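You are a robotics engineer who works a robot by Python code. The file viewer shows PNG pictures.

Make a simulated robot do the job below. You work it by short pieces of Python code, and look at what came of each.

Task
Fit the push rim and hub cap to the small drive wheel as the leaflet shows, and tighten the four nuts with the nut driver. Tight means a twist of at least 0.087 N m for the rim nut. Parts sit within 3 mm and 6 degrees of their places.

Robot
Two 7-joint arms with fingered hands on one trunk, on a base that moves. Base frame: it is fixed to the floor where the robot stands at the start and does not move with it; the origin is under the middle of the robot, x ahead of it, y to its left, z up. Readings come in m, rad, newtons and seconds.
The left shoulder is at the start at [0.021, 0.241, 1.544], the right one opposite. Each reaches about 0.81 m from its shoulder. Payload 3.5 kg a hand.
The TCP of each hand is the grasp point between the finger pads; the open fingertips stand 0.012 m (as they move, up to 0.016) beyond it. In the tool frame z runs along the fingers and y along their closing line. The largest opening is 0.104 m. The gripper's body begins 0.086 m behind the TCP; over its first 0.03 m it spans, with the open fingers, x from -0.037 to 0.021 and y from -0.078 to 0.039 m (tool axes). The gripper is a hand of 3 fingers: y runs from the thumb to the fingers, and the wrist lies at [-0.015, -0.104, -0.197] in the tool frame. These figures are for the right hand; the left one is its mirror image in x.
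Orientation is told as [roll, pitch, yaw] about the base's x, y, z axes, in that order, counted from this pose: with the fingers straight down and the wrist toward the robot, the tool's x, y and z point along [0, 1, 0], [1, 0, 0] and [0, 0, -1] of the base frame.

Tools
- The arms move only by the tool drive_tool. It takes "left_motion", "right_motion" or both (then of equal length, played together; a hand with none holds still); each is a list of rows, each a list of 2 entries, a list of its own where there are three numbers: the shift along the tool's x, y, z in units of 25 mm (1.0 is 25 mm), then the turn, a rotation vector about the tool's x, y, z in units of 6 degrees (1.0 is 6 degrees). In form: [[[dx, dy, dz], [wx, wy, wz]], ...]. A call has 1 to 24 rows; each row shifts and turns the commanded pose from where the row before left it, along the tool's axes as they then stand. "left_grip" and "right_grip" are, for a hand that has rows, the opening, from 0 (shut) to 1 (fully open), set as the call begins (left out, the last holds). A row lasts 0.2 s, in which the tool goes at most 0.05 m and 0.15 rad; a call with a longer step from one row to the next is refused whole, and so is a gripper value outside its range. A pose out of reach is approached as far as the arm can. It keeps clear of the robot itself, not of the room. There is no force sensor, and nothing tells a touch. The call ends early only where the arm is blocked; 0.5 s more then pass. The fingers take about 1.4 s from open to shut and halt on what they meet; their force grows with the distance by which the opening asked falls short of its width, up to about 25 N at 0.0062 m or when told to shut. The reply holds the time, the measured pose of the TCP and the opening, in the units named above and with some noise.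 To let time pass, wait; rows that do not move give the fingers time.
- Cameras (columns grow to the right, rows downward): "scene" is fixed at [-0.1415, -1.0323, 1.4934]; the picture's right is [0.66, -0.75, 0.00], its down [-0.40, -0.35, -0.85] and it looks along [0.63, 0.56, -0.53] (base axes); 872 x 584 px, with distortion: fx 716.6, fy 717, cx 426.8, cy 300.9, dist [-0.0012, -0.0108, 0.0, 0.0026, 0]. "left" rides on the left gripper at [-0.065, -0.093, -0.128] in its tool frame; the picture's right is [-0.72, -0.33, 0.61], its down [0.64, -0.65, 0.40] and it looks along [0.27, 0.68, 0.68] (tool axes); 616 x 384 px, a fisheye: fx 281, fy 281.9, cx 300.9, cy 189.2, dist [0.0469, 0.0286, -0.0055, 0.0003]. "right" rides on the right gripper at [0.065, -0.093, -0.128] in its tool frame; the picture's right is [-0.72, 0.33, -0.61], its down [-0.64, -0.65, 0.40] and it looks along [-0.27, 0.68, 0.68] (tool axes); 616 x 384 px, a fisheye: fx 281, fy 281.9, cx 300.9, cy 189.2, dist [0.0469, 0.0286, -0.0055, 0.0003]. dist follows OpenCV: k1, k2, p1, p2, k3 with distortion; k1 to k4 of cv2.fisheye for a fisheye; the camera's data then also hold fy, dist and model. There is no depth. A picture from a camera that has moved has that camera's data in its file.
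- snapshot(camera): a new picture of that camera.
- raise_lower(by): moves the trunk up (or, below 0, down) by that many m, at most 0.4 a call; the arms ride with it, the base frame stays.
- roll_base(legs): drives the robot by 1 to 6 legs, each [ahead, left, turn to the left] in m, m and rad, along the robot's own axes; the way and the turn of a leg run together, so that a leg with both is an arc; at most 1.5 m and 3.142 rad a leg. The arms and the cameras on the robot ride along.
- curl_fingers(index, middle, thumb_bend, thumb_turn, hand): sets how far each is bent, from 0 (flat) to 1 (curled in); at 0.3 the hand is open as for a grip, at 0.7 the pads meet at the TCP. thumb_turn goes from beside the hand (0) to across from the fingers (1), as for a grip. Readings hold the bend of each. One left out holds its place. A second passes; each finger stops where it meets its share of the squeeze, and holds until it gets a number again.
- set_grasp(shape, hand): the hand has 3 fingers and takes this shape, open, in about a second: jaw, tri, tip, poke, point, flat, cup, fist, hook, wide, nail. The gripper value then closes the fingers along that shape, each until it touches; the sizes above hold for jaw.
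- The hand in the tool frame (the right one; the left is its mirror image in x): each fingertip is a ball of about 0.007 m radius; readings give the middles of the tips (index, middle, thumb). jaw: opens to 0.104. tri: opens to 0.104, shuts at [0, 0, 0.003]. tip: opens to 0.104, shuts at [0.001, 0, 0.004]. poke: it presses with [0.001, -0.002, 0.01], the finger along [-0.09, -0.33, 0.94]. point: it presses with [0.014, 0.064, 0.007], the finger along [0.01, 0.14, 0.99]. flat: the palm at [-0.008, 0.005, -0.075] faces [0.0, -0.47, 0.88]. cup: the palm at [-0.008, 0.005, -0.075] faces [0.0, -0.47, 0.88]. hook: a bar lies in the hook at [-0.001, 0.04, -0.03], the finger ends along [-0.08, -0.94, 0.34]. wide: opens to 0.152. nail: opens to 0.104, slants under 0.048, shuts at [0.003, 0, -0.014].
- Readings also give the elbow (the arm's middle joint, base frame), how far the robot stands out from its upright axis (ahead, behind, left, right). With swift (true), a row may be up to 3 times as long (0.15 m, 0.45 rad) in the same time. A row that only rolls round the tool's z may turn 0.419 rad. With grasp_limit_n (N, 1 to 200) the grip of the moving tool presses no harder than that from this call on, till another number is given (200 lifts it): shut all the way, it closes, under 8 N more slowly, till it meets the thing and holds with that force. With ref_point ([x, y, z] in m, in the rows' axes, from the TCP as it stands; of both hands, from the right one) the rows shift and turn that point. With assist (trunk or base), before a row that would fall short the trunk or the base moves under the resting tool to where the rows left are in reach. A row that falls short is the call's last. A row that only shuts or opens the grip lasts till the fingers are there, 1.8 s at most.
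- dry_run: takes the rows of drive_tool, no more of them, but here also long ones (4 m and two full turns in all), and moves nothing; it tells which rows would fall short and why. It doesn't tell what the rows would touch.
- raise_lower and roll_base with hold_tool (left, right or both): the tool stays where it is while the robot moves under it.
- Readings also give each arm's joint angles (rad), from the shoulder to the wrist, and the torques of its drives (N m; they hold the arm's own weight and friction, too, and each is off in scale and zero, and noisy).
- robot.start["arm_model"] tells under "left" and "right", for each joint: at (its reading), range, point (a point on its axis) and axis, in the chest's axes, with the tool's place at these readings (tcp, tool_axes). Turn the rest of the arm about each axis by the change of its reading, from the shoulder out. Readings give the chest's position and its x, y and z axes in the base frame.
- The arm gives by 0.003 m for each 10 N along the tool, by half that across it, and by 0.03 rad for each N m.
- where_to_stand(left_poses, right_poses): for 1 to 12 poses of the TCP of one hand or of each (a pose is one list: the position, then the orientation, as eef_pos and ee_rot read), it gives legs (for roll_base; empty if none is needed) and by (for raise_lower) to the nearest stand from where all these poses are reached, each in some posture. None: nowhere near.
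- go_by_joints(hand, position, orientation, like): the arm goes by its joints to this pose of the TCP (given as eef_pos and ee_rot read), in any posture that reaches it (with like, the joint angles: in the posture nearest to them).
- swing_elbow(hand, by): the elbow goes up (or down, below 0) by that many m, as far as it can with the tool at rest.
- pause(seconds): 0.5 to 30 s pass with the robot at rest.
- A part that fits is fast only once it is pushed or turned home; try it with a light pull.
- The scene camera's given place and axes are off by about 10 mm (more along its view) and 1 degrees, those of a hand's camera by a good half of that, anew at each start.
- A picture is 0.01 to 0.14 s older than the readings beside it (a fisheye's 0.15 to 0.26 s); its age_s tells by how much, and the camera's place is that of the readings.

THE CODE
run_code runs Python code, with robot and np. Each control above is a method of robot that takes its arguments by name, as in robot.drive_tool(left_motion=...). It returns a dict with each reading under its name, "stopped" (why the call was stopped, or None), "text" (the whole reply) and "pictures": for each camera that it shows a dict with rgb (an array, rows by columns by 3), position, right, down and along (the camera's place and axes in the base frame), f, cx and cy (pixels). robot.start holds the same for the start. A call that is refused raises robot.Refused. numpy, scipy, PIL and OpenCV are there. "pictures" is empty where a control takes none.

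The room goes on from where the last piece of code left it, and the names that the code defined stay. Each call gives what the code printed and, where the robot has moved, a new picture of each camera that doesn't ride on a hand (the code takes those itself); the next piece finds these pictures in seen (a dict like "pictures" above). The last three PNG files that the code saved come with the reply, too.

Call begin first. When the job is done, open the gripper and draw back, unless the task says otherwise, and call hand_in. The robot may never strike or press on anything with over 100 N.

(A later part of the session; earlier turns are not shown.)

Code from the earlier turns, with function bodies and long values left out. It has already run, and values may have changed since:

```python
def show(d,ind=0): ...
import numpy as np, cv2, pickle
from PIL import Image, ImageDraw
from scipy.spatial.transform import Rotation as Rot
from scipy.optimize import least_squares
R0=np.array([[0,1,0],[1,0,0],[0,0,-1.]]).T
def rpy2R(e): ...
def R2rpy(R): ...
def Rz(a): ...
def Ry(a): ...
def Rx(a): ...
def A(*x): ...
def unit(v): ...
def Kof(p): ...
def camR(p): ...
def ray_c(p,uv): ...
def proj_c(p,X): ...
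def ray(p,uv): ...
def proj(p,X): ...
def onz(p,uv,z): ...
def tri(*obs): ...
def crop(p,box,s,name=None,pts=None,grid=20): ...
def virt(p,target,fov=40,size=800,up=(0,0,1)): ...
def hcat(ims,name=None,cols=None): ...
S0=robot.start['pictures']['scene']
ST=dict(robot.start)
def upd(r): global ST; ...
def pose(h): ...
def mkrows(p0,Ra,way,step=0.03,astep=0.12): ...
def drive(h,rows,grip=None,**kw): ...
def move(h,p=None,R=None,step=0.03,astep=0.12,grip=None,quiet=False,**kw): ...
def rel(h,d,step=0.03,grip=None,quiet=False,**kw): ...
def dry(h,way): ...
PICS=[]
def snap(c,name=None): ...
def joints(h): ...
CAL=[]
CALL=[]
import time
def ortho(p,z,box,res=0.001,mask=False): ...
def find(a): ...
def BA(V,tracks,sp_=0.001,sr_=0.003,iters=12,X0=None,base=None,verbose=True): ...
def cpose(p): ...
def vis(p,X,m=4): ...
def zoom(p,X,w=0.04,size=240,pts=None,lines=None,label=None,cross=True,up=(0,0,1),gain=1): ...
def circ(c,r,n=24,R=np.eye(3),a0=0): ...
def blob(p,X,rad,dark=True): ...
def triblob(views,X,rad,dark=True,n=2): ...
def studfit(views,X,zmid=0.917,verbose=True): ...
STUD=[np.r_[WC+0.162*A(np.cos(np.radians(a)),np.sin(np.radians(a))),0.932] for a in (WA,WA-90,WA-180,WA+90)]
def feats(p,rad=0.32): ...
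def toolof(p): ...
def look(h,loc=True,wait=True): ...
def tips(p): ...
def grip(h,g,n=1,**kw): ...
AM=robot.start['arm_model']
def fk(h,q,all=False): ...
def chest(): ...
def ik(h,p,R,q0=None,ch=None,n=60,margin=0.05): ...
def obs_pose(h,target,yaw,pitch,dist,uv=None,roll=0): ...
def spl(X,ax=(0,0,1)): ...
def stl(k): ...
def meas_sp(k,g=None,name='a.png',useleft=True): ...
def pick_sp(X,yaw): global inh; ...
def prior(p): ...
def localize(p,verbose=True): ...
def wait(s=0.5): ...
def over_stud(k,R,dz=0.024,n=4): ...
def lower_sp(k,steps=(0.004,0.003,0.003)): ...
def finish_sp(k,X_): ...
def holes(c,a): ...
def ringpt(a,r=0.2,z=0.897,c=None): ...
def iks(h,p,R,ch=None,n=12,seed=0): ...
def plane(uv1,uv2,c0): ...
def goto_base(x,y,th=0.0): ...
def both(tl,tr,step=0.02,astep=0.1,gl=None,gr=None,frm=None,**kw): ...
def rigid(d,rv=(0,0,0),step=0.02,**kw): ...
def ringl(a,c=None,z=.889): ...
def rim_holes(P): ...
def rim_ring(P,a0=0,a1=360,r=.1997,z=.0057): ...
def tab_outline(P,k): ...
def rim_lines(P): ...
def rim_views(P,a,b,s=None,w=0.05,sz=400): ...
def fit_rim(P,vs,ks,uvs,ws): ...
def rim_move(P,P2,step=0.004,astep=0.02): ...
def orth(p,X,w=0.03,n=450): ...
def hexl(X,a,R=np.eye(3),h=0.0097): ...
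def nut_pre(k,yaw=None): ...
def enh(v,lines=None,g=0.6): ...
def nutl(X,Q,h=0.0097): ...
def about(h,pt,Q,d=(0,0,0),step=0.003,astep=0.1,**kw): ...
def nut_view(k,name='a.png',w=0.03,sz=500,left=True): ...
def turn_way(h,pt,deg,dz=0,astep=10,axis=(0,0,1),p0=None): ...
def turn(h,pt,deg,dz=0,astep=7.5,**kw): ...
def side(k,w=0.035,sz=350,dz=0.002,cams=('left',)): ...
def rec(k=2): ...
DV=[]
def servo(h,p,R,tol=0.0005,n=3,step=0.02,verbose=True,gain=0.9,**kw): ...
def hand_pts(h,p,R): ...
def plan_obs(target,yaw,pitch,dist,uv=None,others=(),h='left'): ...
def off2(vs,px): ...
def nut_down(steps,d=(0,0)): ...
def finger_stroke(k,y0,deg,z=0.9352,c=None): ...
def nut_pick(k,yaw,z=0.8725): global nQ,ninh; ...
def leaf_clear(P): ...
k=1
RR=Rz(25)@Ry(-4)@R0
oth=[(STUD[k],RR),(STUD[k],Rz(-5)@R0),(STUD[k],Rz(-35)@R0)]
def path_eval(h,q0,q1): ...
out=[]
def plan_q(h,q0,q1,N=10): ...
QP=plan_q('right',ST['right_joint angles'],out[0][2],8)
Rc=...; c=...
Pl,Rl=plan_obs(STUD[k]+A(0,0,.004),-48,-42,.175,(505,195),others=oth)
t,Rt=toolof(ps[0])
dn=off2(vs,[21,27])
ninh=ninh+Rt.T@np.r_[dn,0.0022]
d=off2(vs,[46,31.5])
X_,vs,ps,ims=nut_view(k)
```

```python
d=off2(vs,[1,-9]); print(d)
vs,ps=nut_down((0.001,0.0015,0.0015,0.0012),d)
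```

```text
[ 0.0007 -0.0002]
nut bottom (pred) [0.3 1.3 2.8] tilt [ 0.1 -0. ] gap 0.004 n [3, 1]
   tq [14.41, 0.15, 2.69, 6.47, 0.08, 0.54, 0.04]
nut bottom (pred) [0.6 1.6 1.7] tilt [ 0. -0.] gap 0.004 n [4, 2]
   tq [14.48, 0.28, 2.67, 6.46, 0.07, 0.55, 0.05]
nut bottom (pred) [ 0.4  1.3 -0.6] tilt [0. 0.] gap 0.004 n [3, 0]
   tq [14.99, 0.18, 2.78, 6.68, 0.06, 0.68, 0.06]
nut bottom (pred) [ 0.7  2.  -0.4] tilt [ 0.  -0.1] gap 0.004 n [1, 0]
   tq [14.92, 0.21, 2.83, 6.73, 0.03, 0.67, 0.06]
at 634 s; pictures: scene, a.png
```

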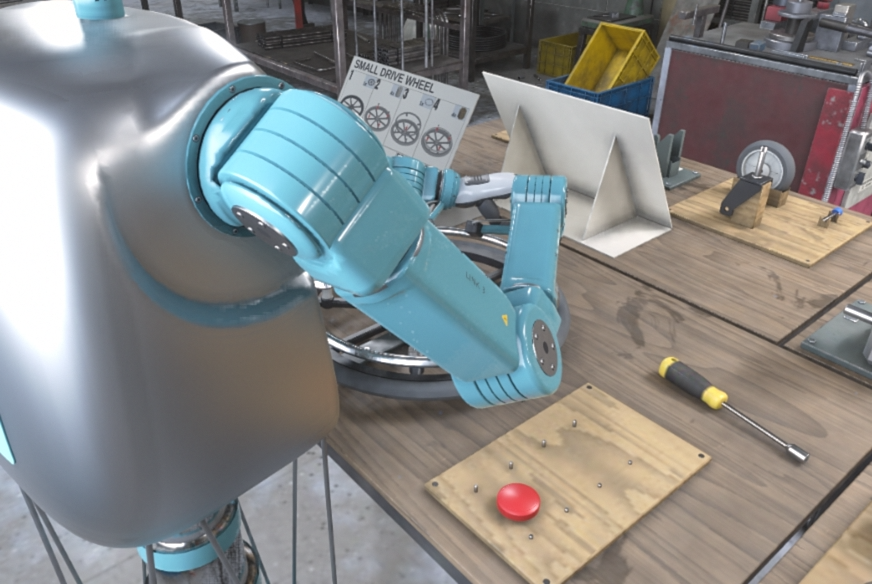

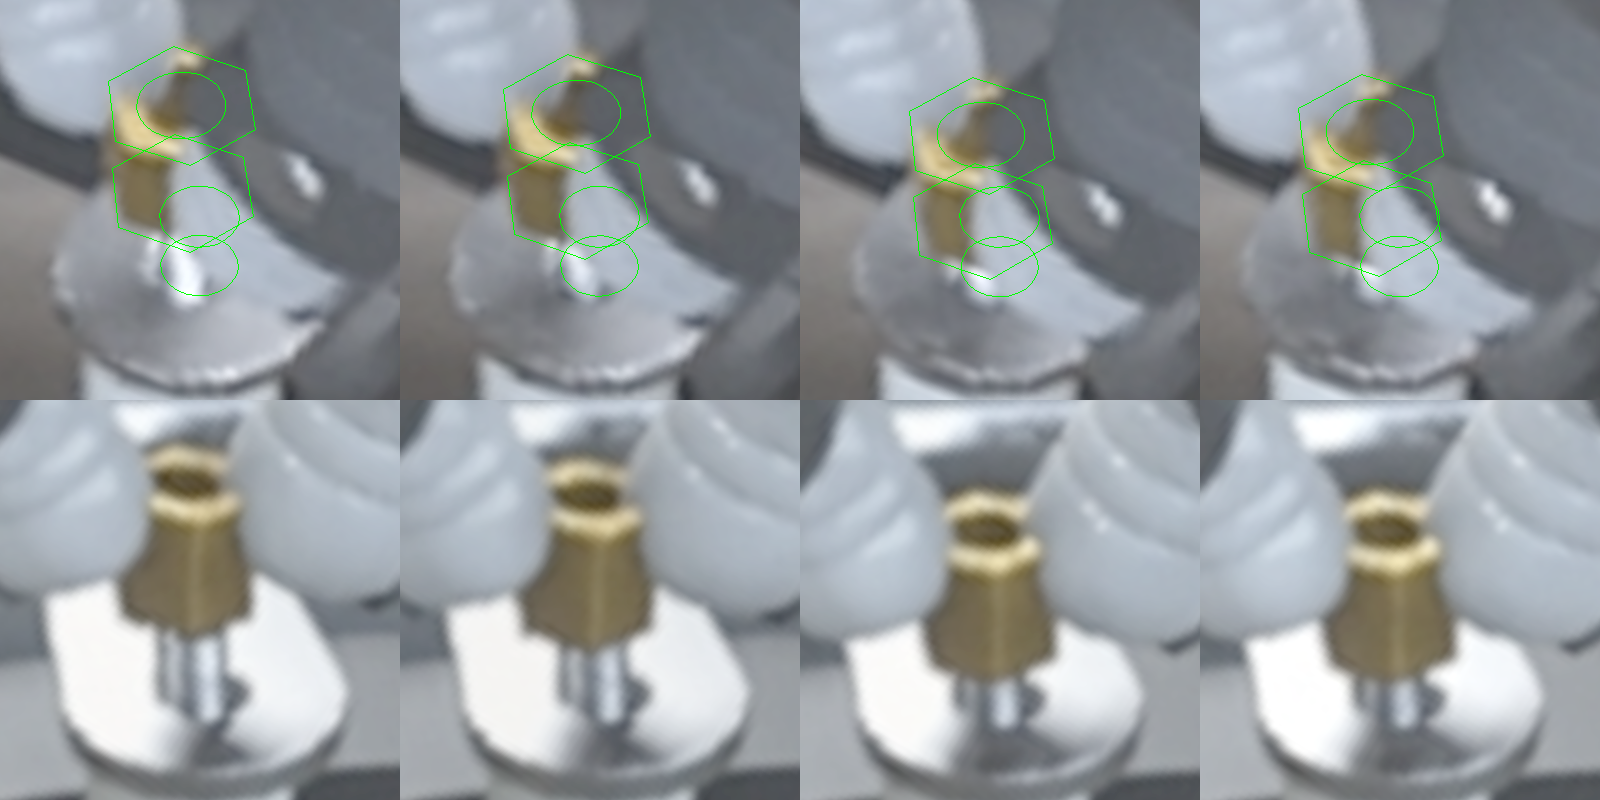

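```python
Pl,Rl=plan_obs(STUD[k]+A(0,0,.004),-48,-42,.24,(505,195),others=oth)
move('left',Pl,Rl)
rel('right',(0,0,-0.0005))
I=[];J=[]; wait(); rec(k)
for i in range(2):
    turn('right',ninh+A(0,0,.003),-22,-0.0002); wait(); rec(k)
grip('right',0.22,3); rel('right',(0,0,0.025),step=0.008); wait(); rec(k)
q=PICS[-1]; I.append(Image.fromarray(orth(q,np.r_[STUD[k][:2],.938],0.03,350))); J.append(I[-1])
hcat(I+J,'a.png',len(I))
```

```text
P [ 0.7547 -0.4267  1.0184] cam [ 0.6033 -0.3518  1.0523] az -65.0 el 30.0 ik 0.0001 [ 1.11  0.4  -1.43  1.15  0.27  0.09  0.87] leaf 0.257 minz 1.005 other [np.float64(0.101), np.float64(0.113), np.float64(0.086)]
left at [ 0.7544 -0.426   1.0169] err mm [-0.3  0.7 -1.5] deg [ 0.02 -0.1   0.06] gap 0.0162
right at [ 0.694  -0.5381  0.9423] moved mm [-0.1  0.2  0.1] gap 0.0039
turned to [ 0.2 -4.   3. ] pt [ 0.6901 -0.5409  0.9356] gap 0.004 tq [14.08, -1.27, 2.87, 6.13, -0.35, 0.44, 0.11]
turned to [  0.1  -4.1 -19. ] pt [ 0.6911 -0.5395  0.9352] gap 0.004 tq [14.35, -2.08, 2.01, 5.7, -0.61, 0.28, 0.1]
right gap 0.0225 tips [[0.0001, 0.018, 0.0047], [-0.0081, -0.0035, -0.0487], [-0.0003, -0.0203, 0.0035]] bend [0.61, 0.94, 0.62, 1.0]
right at [ 0.6951 -0.5415  0.9644] moved mm [ 0.6  0.1 24.4] gap 0.0226
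at 642 s; pictures: scene, a.png
```

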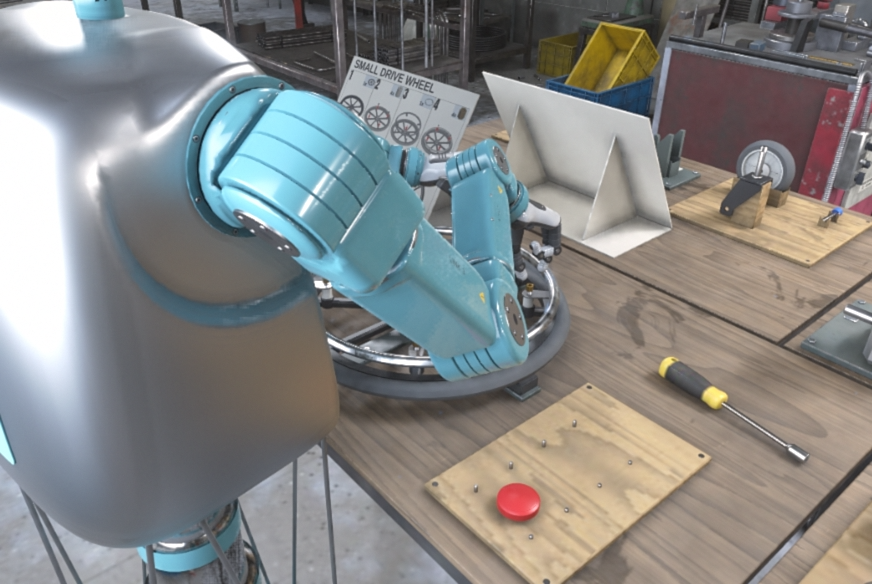

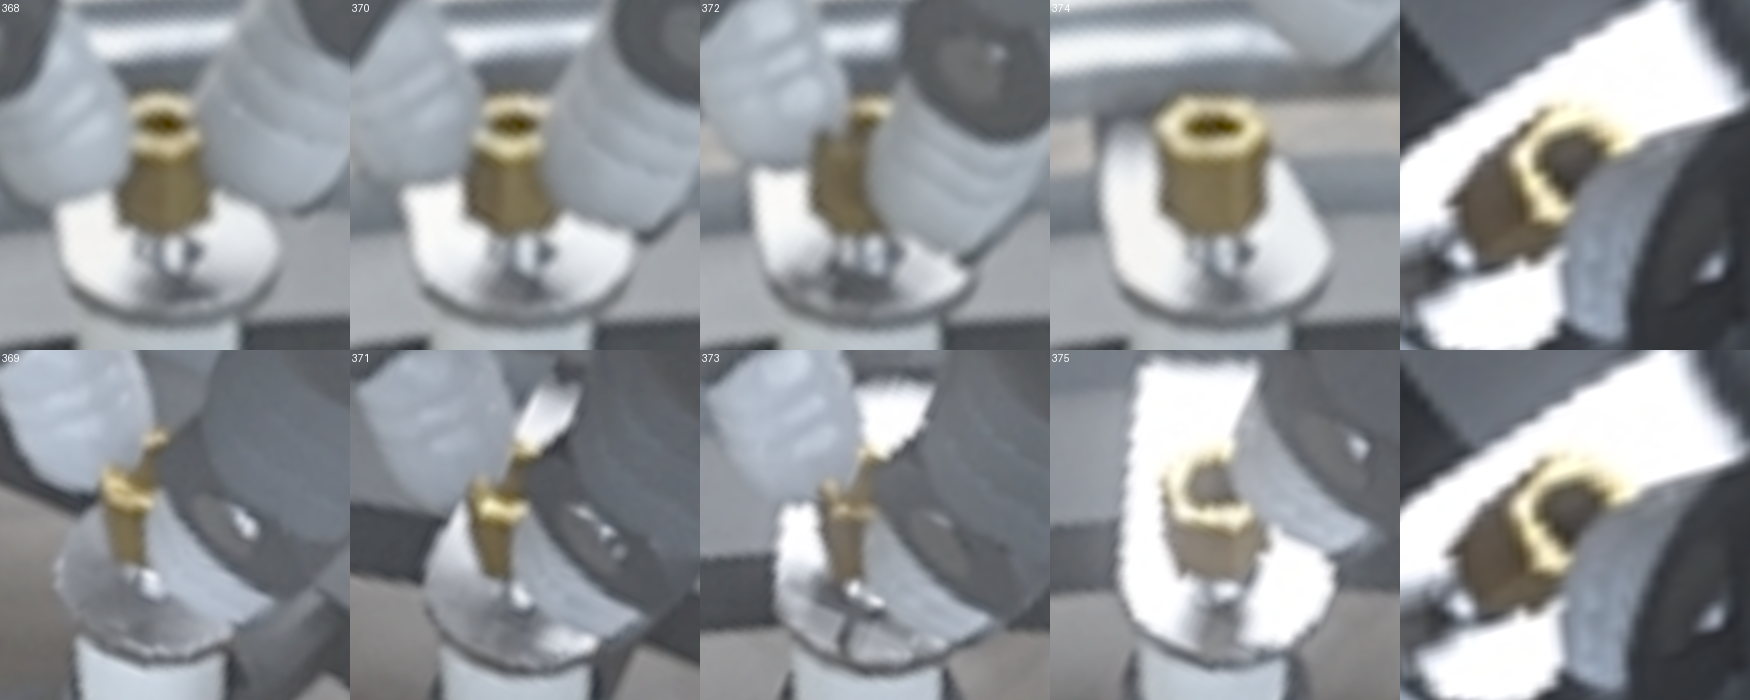

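```python
r=dry('right',[(A(0.6914,-0.5404,0.96),Rz(107)@R0),(A(0.6914,-0.5404,0.938),Rz(107)@R0)])
y0=107 if 'every row' in r['text'] else 47
I=[];J=[]
finger_stroke(1,y0,100 if y0>100 else 70,z=0.9347,c=(0.6914,-0.5404))
hcat(I+J,'a.png',len(I)); joints('right')
```

```text
right hand would fall short: row 6, 7 (row 6: the arm is stretched; short by 0.001 m and 0.122 rad; the last pose is in reach with the trunk moved by -0.15 m; with assist the robot looks for a place from which the rows are in reach)
right fingertips at the last pose, as now bent (base frame): [[0.685, -0.523, 0.935], [0.701, -0.541, 0.986], [0.697, -0.559, 0.936]]
right gap 0.0226 tips [[0.0001, 0.018, 0.0047], [-0.0092, -0.0038, -0.0469], [-0.0003, -0.0203, 0.0035]] bend [0.61, 0.93, 0.62, 1.0]
servo right it 3 n 5 at [ 0.6921 -0.5412  0.9378] err [-0.4  0.5  0.4] ang 0.21 read [ 0.6928 -0.541   0.9372]
right gap 0.006 tips [[0.0007, 0.0094, 0.0042], [-0.0087, -0.0028, -0.0497], [0.0007, -0.0105, 0.0024]] bend [0.67, 0.96, 0.67, 1.0]
turned to [ 0.2  0.  12.2] pt [ 0.6928 -0.5406  0.9334] gap 0.005 tq [14.26, 0.43, 2.78, 4.93, -0.09, 0.31, -0.03]
turned to [ -0.1  -0.1 -22.9] pt [ 0.6929 -0.5407  0.9337] gap 0.0032 tq [15.71, -2.61, 1.98, 5.75, -0.51, 0.66, 0.18]
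right gap 0.0214 tips [[0.0, 0.0203, 0.0036], [-0.0085, -0.0043, -0.0484], [-0.0011, -0.0197, 0.0025]] bend [0.6, 0.93, 0.62, 1.0]
right q [0.75, 0.091, -0.668, 1.428, -0.066, -1.583, 0.981] tq [14.81, -1.33, 2.27, 5.97, -0.59, 0.33, 0.03] elbow [0.3741, -0.6761, 1.0951] chest [0.1421, -0.4281, 1.3152] base [0.1198, -0.4273, 0.003]
at 661 s; pictures: scene, a.png
```

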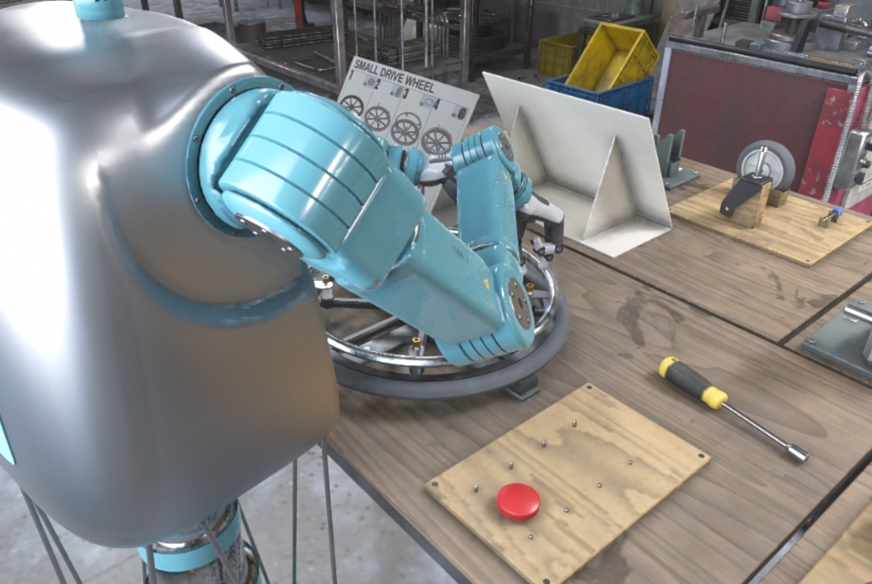

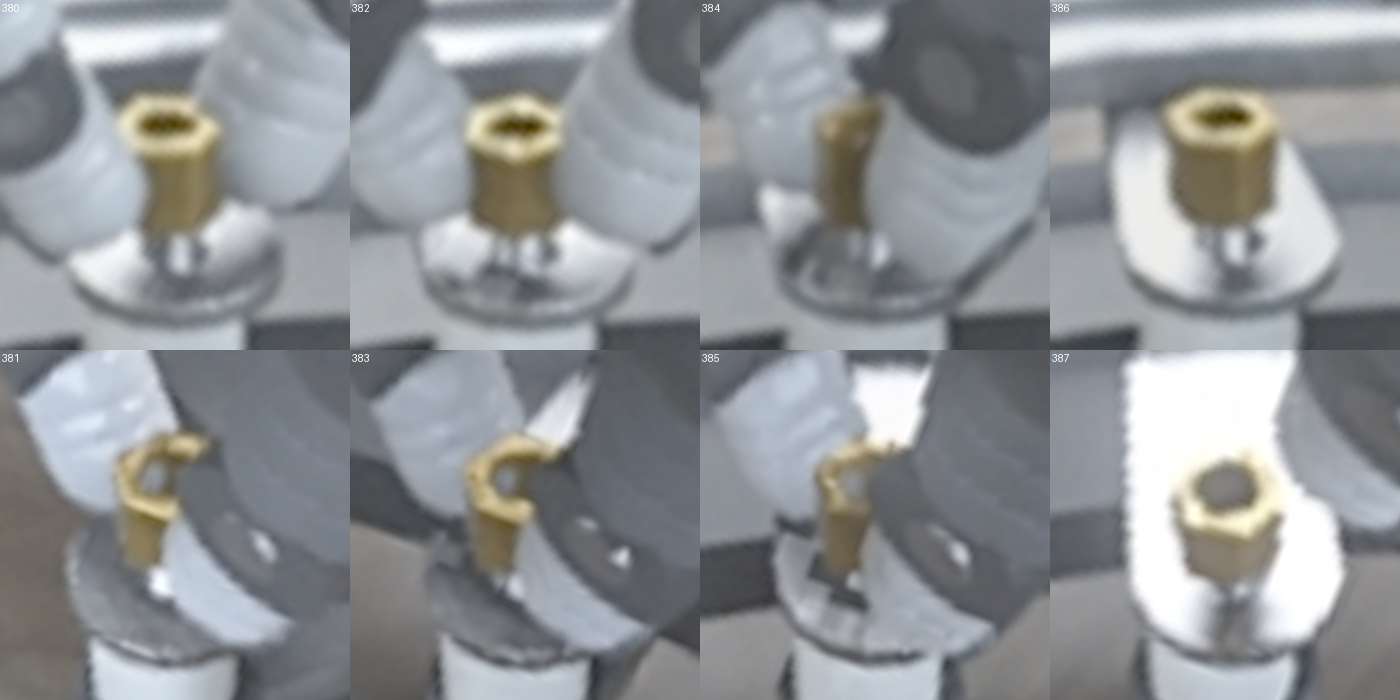

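```python
b0,e=tri((S0,(661,365)),(CAL[1],(824-616,65)),(CAL[3],(283,454-384)),(DV[1],(116,460-450))); print('butt',b0,e)
n0,e=tri((S0,(723,403)),(CAL[1],(885-616,119)),(DV[0],(845-616,293)),(DV[1],(165,545-450))); print('neck',n0,e)
s0,e=tri((S0,(805,458)),(DV[0],(948-616,372)),(DV[1],(245,658-450))); print('socket',s0,e)
hcat([ortho(DV[1],0.868,(0.62,0.76,-1.0,-0.72),0.0002),ortho(DV[0],0.868,(0.62,0.76,-1.0,-0.72),0.0002)],'a.png',1)
hcat([zoom(p,s0,0.05,450,gain=1.1)['im'] for p in(DV[0],DV[1],S0)]+[zoom(p,b0,0.08,450,gain=1.1)['im'] for p in(DV[0],CAL[1],CALL[6])],'b.png',3)
```

```text
butt [ 0.7299 -0.7551  0.87  ] [3.2 0.4 1.1 4.1]
neck [ 0.7024 -0.8575  0.865 ] [0.8 1.3 2.  1.1]
socket [ 0.6695 -0.9747  0.8613] [0.7 1.6 1. ]
at 661 s; pictures: a.png, b.png
```

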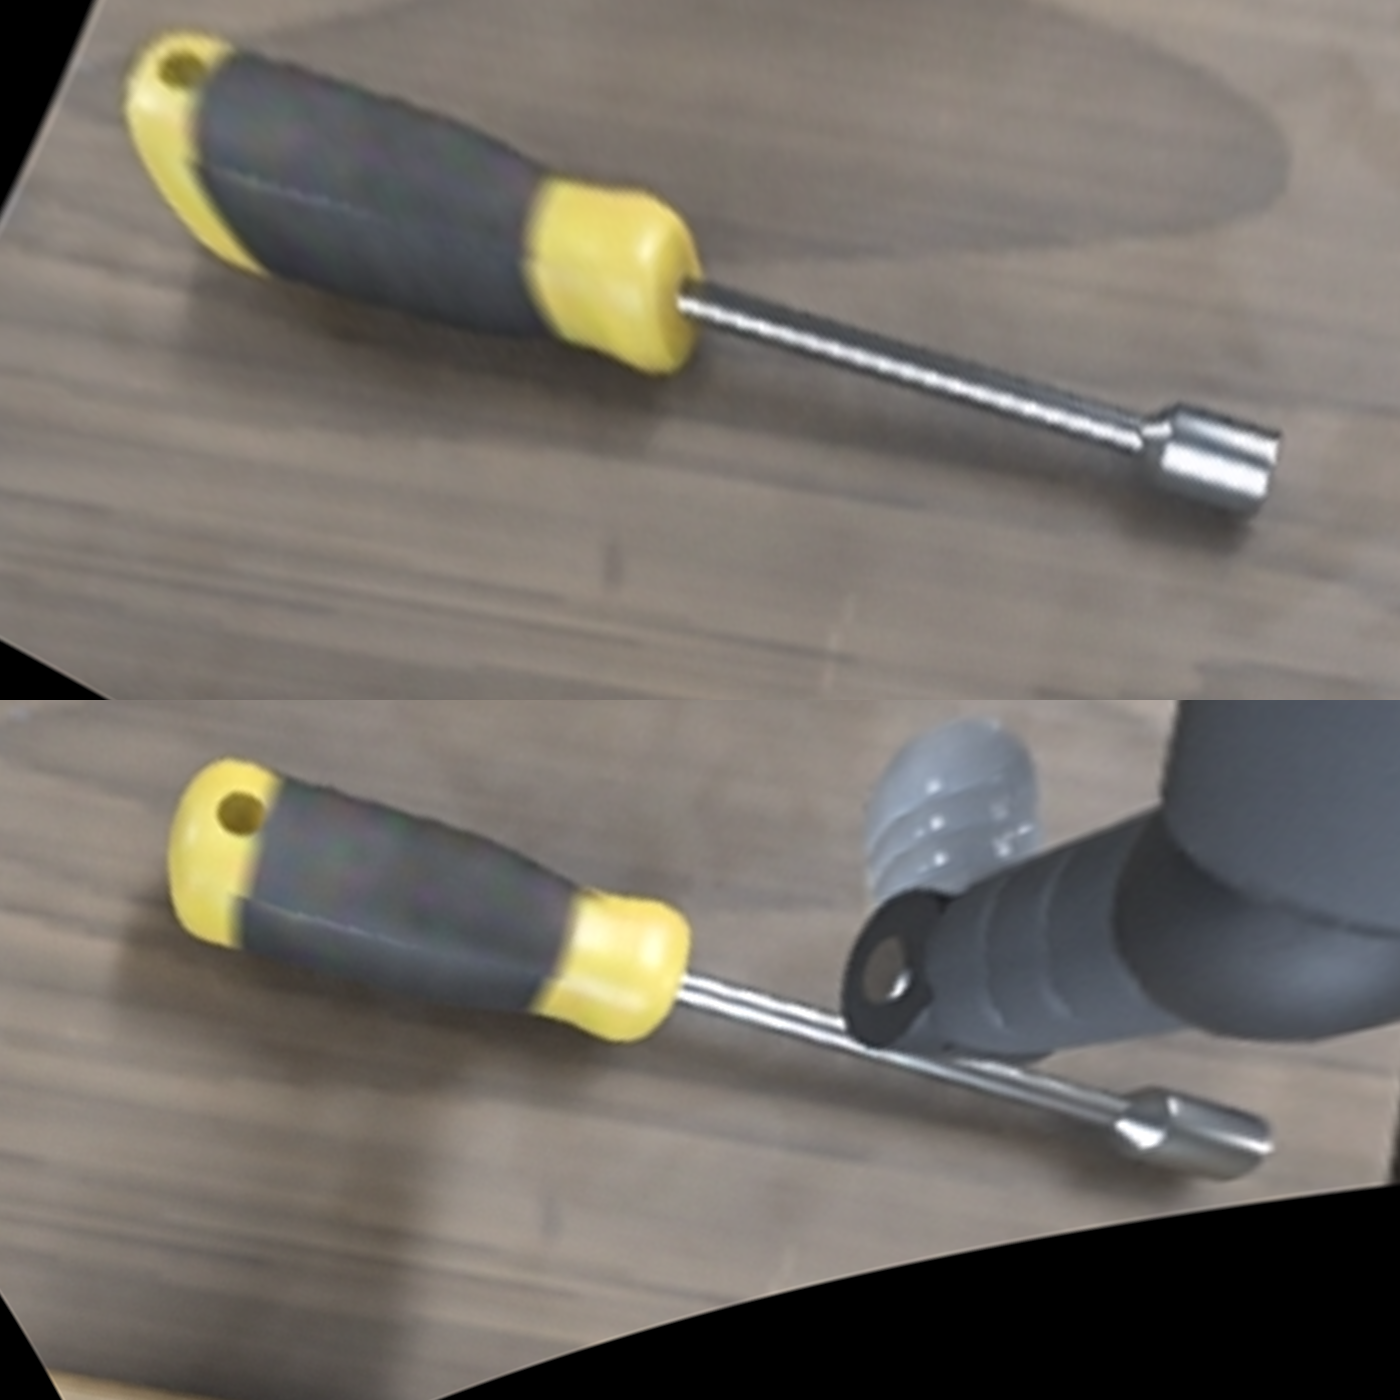

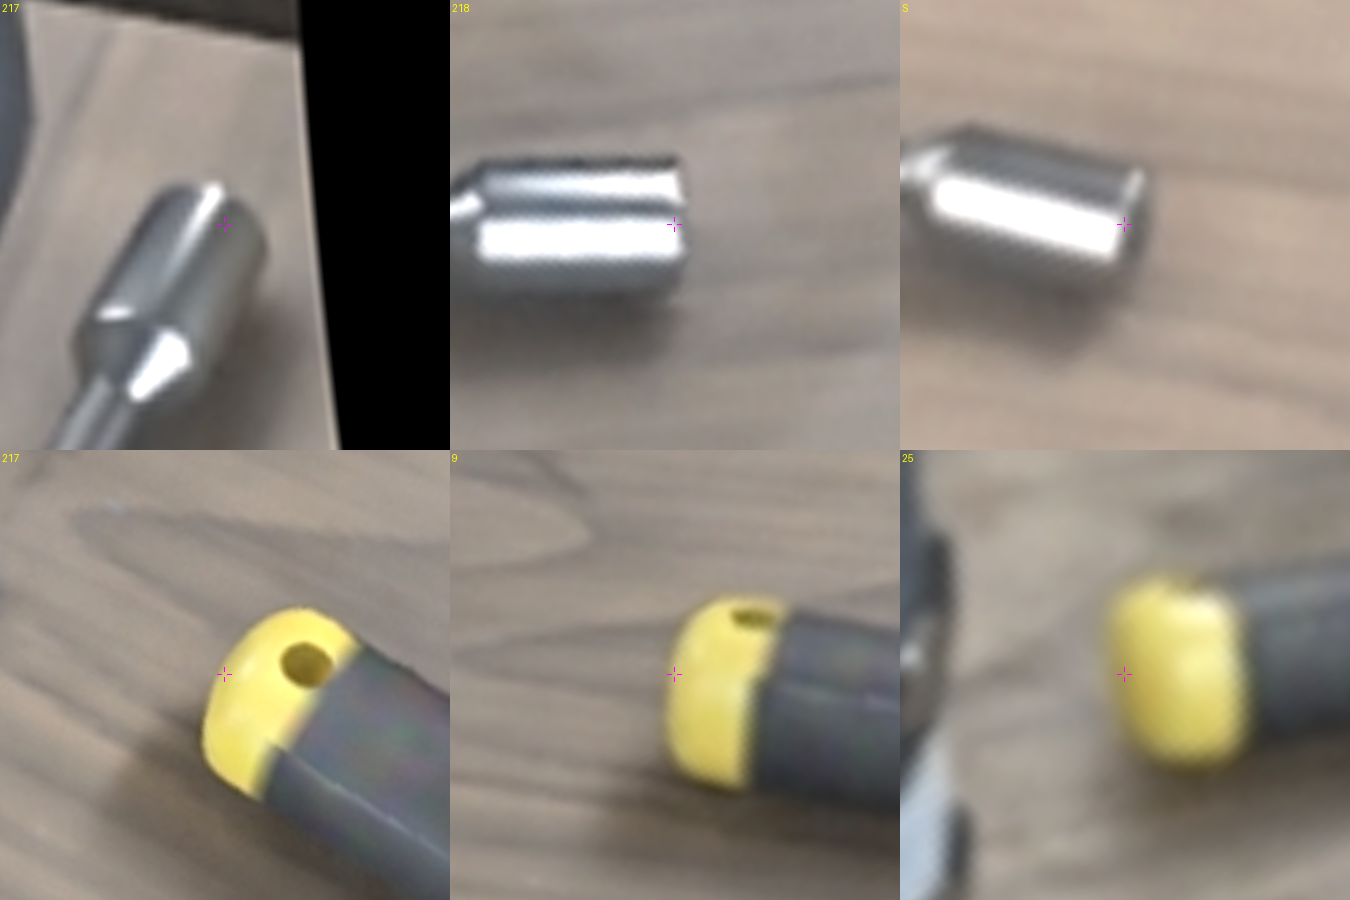

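```python
def yaw_range(h,P,ch):
    o=iks(h,P,Rz(-20 if h=='left' else 20)@R0,ch,n=4)
    o=[x for x in o if x[1][1]<1.3 and x[1][5]<0]
    if not o: return None
    res=[]
    for sg in(-1,1):
        q=o[0][1].copy(); y=-20 if h=='left' else 20
        while abs(y)<260:
            q2,e,_=ik(h,P,Rz(y+sg*10)@R0,q,ch,n=25,margin=0.08)
            if e>1e-3 or q2[1]>1.4 or q2[1]<-0.15: break
            q=q2;y+=sg*10
        res.append(y)
    return res
t0=time.time()
for cz in(1.45,1.55,1.64):
    for dx in(0.35,0.45,0.56):
        print(cz,dx,[(dy,yaw_range('left',A(dx,dy,1.115),(A(0,0,cz),np.eye(3)))) for dy in(0.0,0.15,0.3)])
print(time.time()-t0)
```

```text
1.45 0.35 [(0.0, [-220, 60]), (0.15, [-250, 70]), (0.3, [-220, 70])]
1.45 0.45 [(0.0, [-140, 60]), (0.15, [-210, 100]), (0.3, [-190, 120])]
1.45 0.56 [(0.0, [-80, 30]), (0.15, [-90, 90]), (0.3, [-80, 110])]
1.55 0.35 [(0.0, [-180, 40]), (0.15, [-240, 50]), (0.3, [-220, 70])]
1.55 0.45 [(0.0, [-120, 40]), (0.15, [-150, 80]), (0.3, [-140, 110])]
1.55 0.56 [(0.0, [-60, 10]), (0.15, [-70, 70]), (0.3, [-60, 90])]
1.64 0.35 [(0.0, [-150, 40]), (0.15, [-220, 30]), (0.3, [-200, 40])]
1.64 0.45 [(0.0, [-90, 30]), (0.15, [-110, 90]), (0.3, [-90, 120])]
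1.64 0.56 [(0.0, None), (0.15, [-40, 40]), (0.3, [-30, 60])]
3.184323310852051
at 661 s; pictures: none, as the robot has not moved
```

```python
DB=A(0.7293,-0.7555,0.8688); DS=A(0.6695,-0.9750,0.8610); du=unit(DS-DB); DL=np.linalg.norm(DS-DB); print(du,DL)
PROF=[(0.0,.007),(0.004,.013),(0.012,.0155),(0.05,.0155),(0.068,.0135),(0.082,.0113),(0.096,.0135),(0.104,.009),(0.105,.0033),(0.201,.0033),(0.206,.0075),(0.2276,.0075)]
def drv_lines(p,B,u):
    c=cpose(p)[0]; w=unit(np.cross(u,B+0.1*u-c)); a=np.array([B+s*u+r*w for s,r in PROF]); b=np.array([B+s*u-r*w for s,r in PROF])
    w2=np.cross(u,w); return [a,b,circ(B+PROF[-1][0]*u,.0075,R=np.array([w,w2,u]).T)]
move('left',(0.60,-0.2,1.08),Rz(-30)@Ry(-20)@R0,quiet=True)
move('right',(0.68,-0.62,1.0),Rz(-15)@R0,quiet=True)
upd(robot.set_grasp(shape='tri',hand='right'))
yawd=np.degrees(np.arctan2(du[1],du[0]))+90; RD=Rz(yawd)@R0; GD=DB+0.084*du; print(yawd,GD)
move('right',GD+A(0,0,.09),RD,grip=0.5,quiet=True)
move('right',GD+A(0,0,.035),RD,quiet=True)
q=servo('right',GD+A(0,0,.025),RD,n=1); joints('right')
v=zoom(q,GD,0.2,900); enh(v,drv_lines(q,DB,du),0.9).save('a.png')
```

```text
[-0.2627 -0.9643 -0.0343] 0.22763376287361242
-15.239656640262154 [ 0.7072 -0.8365  0.8659]
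servo right it 1 n 26 at [ 0.7069 -0.8367  0.8914] err [ 0.4  0.2 -0.5] ang 0.28 read [ 0.707  -0.8367  0.8923]
right q [0.614, 0.581, -0.38, 1.15, 0.44, -0.962, 0.403] tq [13.86, 8.81, 3.17, 5.76, -0.13, 0.46, 0.04] elbow [0.325, -0.8266, 1.1118] chest [0.142, -0.4281, 1.3153] base [0.1198, -0.4273, 0.003]
at 670 s; pictures: scene, a.png
```

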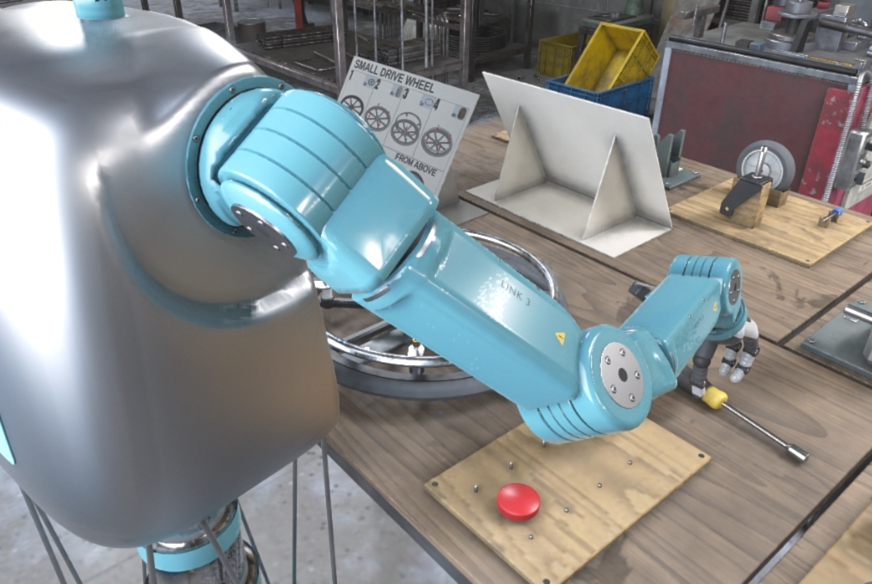

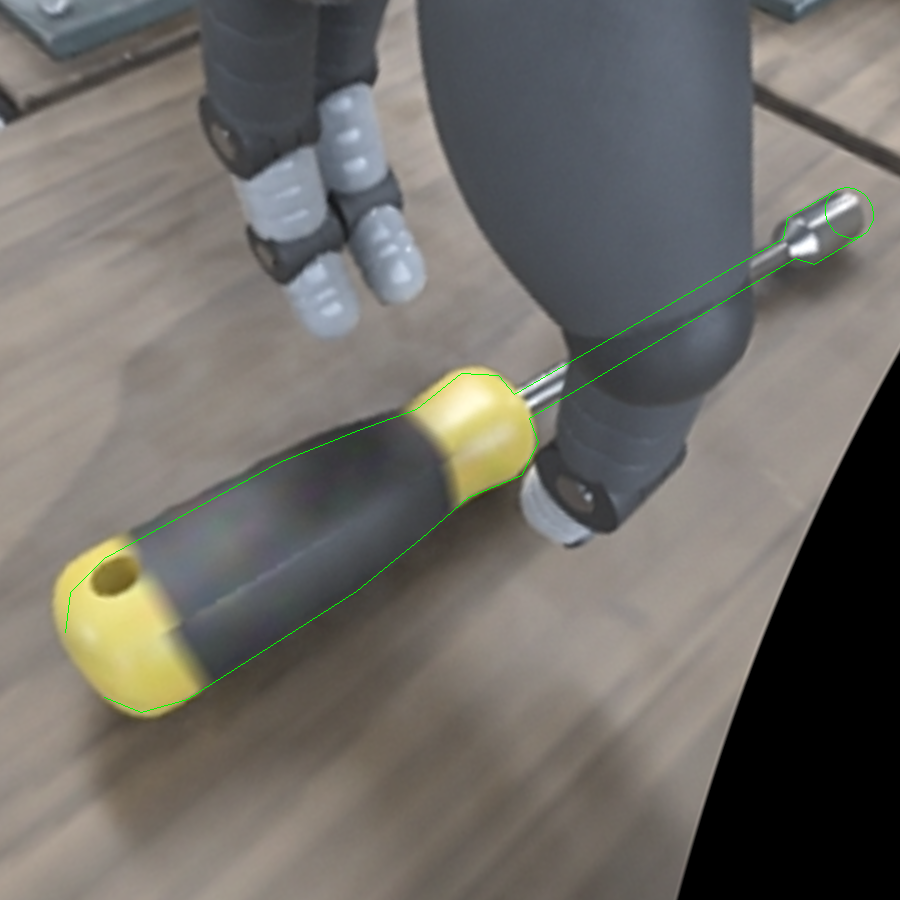

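```python
q=servo('right',np.r_[GD[:2],0.8692],RD,n=1,step=0.008)
grip('right',0,1,grasp_limit_n=12); wait()
q1=look('right'); t1,R1=toolof(q1); PICKPOSE=(t1,R1)
dB_r=R1.T@(DB-t1); du_r=R1.T@du; print(dB_r,du_r)
rel('right',(0,0,0.04),step=0.008); wait()
q2=look('right'); t2,R2=toolof(q2); print(ST['right_finger_gap'],ST['right_fingertips'])
v1=zoom(q1,t1,0.18,800); v2=zoom(q2,t2,0.18,800)
hcat([enh(v1,drv_lines(q1,DB,du),0.9),enh(v2,drv_lines(q2,t2+R2@dB_r,R2@du_r),0.9)],'a.png')
```

```text
servo right it 1 n 26 at [ 0.7066 -0.8369  0.8698] err [ 0.7  0.4 -0.6] ang 0.28 read [ 0.707  -0.8381  0.869 ]
right gap 0.0209 tips [[0.0094, 0.0156, 0.0049], [-0.0075, 0.0169, 0.0037], [0.0006, -0.0184, 0.0033]] bend [0.63, 0.63, 0.61, 1.0]
loc right 392 n 22 / 35 med 0.64 dx [ 0.1  0.8  0.   1.5  1.4 -0.3] sd [0.27 0.33 0.43]
[0.0844 0.0006 0.0007] [-0.9994 -0.0018  0.035 ]
right at [ 0.7076 -0.8374  0.911 ] moved mm [ 0.6  0.8 42.2] gap 0.0209
loc right 393 n 32 / 47 med 0.57 dx [-0.3  0.8 -0.1  0.8  0.3 -0.4] sd [0.24 0.35 0.48]
0.0209 [[0.0094, 0.0156, 0.0049], [-0.0096, 0.0163, 0.004], [0.0006, -0.0184, 0.0033]]
at 677 s; pictures: scene, a.png
```

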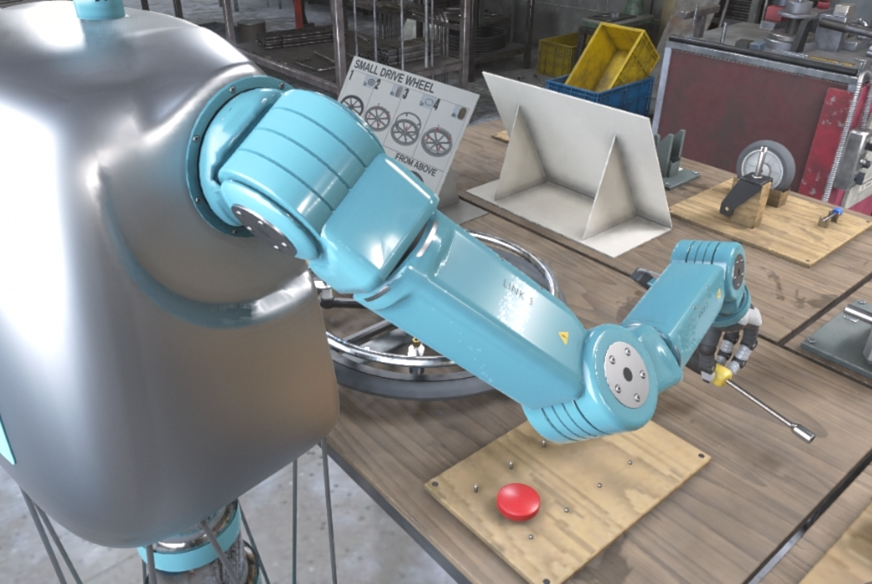

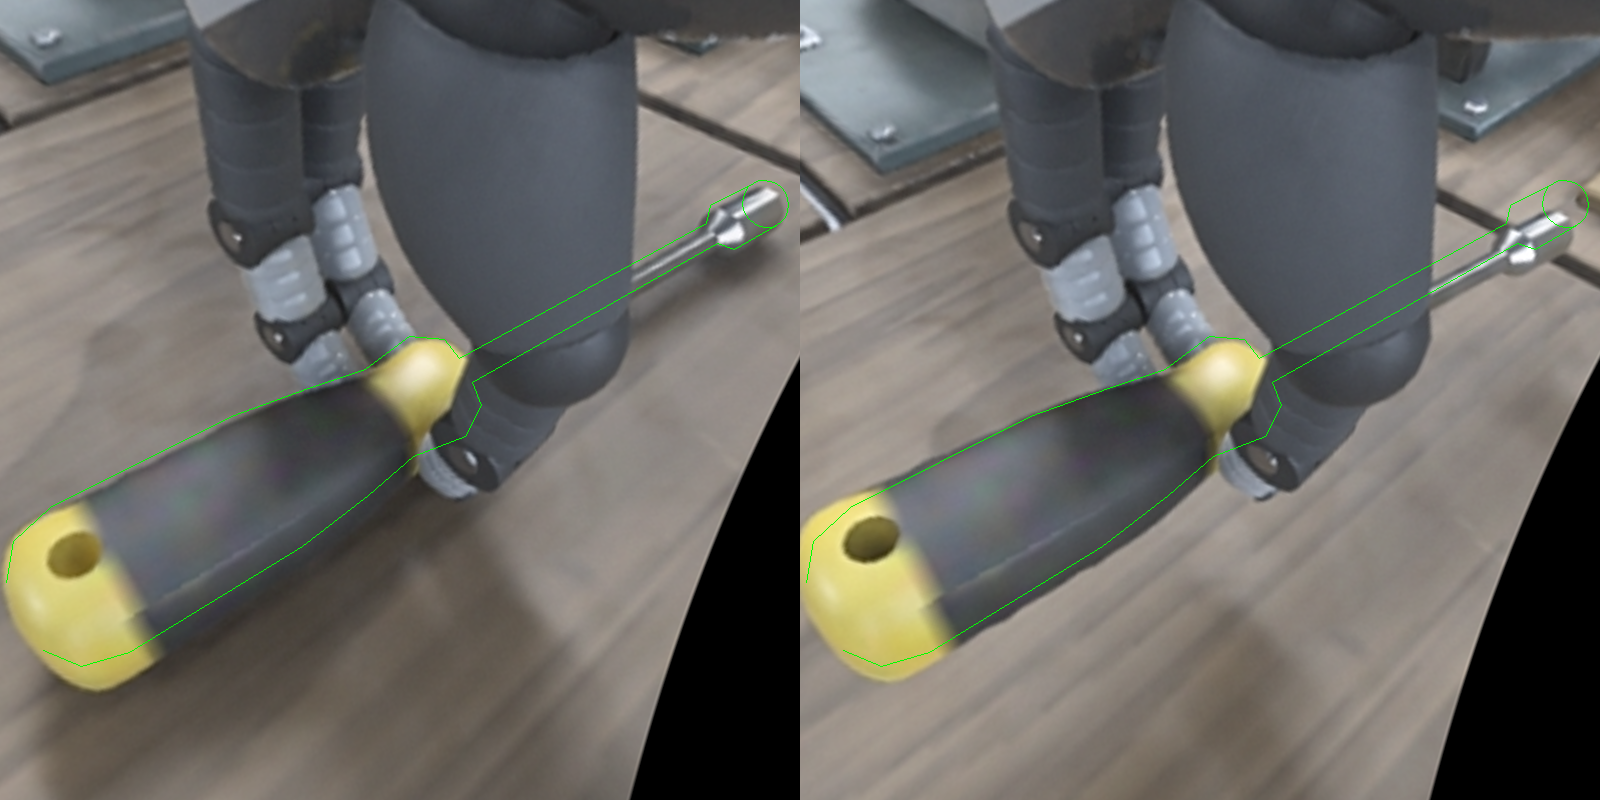

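```python
import inspect
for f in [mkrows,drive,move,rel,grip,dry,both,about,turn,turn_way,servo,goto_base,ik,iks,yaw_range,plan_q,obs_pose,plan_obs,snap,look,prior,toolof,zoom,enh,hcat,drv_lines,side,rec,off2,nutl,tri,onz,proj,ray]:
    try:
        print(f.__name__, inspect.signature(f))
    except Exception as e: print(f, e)
for k_,v in ST.items():
    if k_ not in('text','pictures'): print(k_, v)
print(PROF)
```

```text
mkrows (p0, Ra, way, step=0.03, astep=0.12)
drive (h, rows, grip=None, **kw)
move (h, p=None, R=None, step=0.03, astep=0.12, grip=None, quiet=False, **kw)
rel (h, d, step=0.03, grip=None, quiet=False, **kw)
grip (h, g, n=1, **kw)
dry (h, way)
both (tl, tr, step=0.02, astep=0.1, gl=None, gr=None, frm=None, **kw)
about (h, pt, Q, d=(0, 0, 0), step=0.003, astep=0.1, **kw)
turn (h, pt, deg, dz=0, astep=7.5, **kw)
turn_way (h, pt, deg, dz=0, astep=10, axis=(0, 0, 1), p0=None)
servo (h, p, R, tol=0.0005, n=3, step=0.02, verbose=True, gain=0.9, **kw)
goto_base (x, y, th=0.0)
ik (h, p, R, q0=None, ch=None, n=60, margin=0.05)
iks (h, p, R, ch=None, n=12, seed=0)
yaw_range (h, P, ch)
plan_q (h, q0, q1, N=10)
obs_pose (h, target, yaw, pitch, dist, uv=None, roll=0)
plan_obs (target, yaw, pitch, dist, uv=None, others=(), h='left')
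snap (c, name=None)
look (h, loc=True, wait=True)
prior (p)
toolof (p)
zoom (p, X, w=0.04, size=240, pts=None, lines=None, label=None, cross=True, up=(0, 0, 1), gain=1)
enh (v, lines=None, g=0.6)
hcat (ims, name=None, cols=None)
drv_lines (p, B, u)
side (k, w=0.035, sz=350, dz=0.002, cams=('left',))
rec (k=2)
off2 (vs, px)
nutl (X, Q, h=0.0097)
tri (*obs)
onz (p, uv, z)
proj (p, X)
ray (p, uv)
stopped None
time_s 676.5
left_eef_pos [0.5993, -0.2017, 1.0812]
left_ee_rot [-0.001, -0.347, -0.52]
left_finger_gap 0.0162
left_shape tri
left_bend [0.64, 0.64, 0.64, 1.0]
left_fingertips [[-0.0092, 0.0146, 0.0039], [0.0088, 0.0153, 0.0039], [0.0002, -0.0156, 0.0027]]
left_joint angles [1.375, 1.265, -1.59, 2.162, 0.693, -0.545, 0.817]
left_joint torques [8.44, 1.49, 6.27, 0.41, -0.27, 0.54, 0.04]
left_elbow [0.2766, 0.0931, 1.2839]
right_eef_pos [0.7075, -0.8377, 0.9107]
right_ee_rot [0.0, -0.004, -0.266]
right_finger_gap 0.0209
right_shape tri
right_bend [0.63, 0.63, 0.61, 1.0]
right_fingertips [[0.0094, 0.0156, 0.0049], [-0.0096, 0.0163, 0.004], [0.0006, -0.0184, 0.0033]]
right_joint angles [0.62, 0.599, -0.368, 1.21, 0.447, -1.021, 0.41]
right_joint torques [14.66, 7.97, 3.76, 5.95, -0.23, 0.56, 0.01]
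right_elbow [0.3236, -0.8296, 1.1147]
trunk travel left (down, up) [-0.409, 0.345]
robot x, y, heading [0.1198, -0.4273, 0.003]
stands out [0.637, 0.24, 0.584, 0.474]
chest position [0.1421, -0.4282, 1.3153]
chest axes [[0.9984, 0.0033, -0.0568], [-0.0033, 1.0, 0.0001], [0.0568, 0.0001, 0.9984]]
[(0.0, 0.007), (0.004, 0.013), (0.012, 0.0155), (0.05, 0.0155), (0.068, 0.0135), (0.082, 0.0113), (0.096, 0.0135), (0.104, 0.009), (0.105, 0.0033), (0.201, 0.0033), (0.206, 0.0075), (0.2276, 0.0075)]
at 677 s; pictures: none, as the robot has not moved
```

```python
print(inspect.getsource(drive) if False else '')
r=robot.raise_lower(by=0.15); upd(r); print(r['stopped'])
print(pose('right')[0],pose('left')[0],ST['chest position'],ST['right_finger_gap'])
def Rhs(head):
    z=A([np.cos(np.radians(head)),np.sin(np.radians(head)),0]); x=A([0,0,1.]); y=np.cross(z,x)
    return np.c_[x,y,z]
for P in [(0.62,-0.70,1.13),(0.60,-0.55,1.13),(0.58,-0.45,1.15)]:
    for hd in (45,60,75,90):
        res=ik('right',A(P),Rhs(hd),q0=joints('right'))
        print(P,hd,res if not isinstance(res,tuple) else [np.round(x,3) for x in res])
```

```text
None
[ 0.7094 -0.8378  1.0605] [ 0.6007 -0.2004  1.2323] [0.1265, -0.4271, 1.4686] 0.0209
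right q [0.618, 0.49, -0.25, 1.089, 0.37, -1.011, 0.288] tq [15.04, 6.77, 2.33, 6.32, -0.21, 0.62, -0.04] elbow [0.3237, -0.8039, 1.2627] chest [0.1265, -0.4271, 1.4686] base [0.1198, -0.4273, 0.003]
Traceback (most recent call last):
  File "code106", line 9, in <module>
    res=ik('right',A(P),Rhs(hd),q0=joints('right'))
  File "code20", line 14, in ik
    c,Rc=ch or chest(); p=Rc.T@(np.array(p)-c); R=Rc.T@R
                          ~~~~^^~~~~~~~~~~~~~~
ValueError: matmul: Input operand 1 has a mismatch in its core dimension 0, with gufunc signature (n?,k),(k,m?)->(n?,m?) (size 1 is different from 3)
at 679 s; pictures: scene
```

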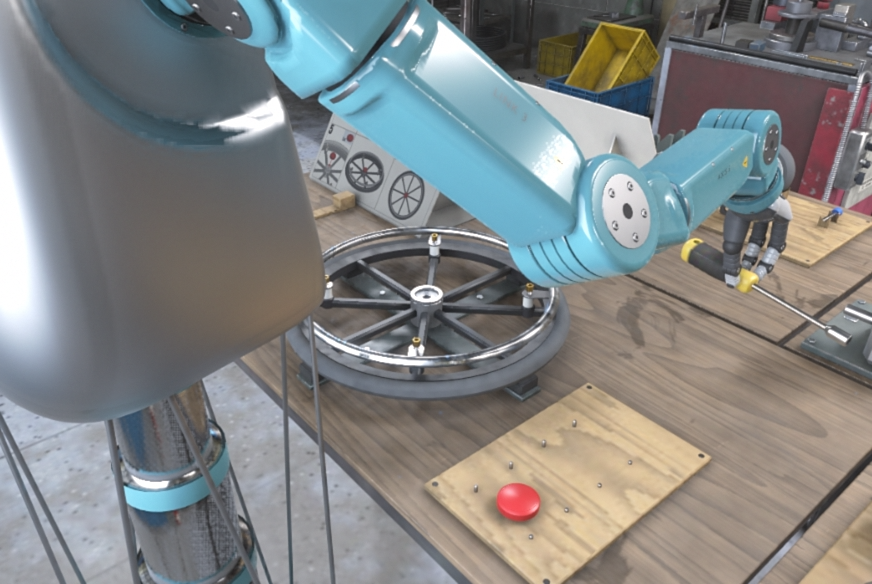

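```python
print(A(1,2,3), A([1,2,3]).shape)
import dis
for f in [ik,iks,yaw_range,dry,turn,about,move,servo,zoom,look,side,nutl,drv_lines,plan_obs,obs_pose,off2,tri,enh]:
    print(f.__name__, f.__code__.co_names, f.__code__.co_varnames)
```

```text
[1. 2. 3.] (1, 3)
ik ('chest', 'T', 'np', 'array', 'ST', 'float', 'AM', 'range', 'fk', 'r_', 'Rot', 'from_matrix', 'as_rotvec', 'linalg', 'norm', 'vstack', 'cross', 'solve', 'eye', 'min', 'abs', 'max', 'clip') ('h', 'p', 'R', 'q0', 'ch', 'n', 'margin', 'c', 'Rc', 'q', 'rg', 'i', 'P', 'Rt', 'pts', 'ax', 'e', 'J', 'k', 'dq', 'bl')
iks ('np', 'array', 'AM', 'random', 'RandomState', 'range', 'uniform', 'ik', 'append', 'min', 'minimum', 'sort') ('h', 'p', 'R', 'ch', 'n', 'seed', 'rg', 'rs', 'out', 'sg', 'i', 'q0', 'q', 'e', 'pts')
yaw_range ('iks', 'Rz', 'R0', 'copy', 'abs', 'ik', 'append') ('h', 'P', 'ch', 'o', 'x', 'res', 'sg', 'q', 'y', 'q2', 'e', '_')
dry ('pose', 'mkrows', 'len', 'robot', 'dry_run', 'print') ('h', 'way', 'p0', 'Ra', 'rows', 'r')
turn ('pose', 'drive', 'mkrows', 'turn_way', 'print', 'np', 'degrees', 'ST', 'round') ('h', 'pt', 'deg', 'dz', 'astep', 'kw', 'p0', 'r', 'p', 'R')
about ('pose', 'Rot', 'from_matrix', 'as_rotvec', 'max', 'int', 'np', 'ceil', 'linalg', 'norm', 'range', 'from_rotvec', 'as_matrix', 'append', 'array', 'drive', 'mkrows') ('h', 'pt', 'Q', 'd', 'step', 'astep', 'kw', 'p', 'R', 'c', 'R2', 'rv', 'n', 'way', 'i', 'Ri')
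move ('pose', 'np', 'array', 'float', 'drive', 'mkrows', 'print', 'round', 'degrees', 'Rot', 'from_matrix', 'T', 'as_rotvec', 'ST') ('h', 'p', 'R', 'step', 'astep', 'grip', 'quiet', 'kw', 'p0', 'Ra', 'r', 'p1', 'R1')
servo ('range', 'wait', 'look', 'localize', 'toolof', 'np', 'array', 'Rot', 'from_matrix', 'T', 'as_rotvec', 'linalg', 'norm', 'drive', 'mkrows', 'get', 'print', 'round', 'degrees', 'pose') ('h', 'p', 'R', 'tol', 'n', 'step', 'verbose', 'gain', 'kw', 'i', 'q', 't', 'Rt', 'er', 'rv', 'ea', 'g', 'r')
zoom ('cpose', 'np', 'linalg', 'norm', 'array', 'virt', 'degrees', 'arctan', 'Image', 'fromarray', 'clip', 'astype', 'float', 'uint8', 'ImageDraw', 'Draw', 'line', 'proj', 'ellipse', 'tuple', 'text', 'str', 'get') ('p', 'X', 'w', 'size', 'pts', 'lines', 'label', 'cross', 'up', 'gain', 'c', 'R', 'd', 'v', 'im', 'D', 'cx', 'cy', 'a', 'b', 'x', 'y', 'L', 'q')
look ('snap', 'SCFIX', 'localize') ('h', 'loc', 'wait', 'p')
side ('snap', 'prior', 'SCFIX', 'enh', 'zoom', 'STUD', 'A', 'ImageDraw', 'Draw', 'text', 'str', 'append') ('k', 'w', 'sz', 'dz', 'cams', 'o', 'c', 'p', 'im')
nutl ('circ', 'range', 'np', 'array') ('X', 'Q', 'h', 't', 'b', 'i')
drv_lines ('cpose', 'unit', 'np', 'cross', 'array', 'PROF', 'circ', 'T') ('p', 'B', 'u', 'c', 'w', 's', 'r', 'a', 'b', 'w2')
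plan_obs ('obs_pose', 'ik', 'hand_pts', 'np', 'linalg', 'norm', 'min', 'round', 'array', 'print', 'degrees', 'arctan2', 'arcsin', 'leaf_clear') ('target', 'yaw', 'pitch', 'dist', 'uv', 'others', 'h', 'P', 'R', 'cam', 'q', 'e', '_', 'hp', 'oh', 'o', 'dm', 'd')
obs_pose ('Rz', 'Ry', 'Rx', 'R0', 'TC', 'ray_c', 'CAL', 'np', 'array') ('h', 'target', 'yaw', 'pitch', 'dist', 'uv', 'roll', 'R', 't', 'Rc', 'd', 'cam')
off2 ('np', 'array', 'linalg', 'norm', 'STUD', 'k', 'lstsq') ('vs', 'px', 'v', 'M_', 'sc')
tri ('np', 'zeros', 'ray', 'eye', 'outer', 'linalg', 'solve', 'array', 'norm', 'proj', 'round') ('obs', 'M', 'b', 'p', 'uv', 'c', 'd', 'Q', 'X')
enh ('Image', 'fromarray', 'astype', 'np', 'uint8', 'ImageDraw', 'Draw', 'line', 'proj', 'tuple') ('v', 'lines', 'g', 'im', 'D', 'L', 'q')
at 679 s; pictures: none, as the robot has not moved
```

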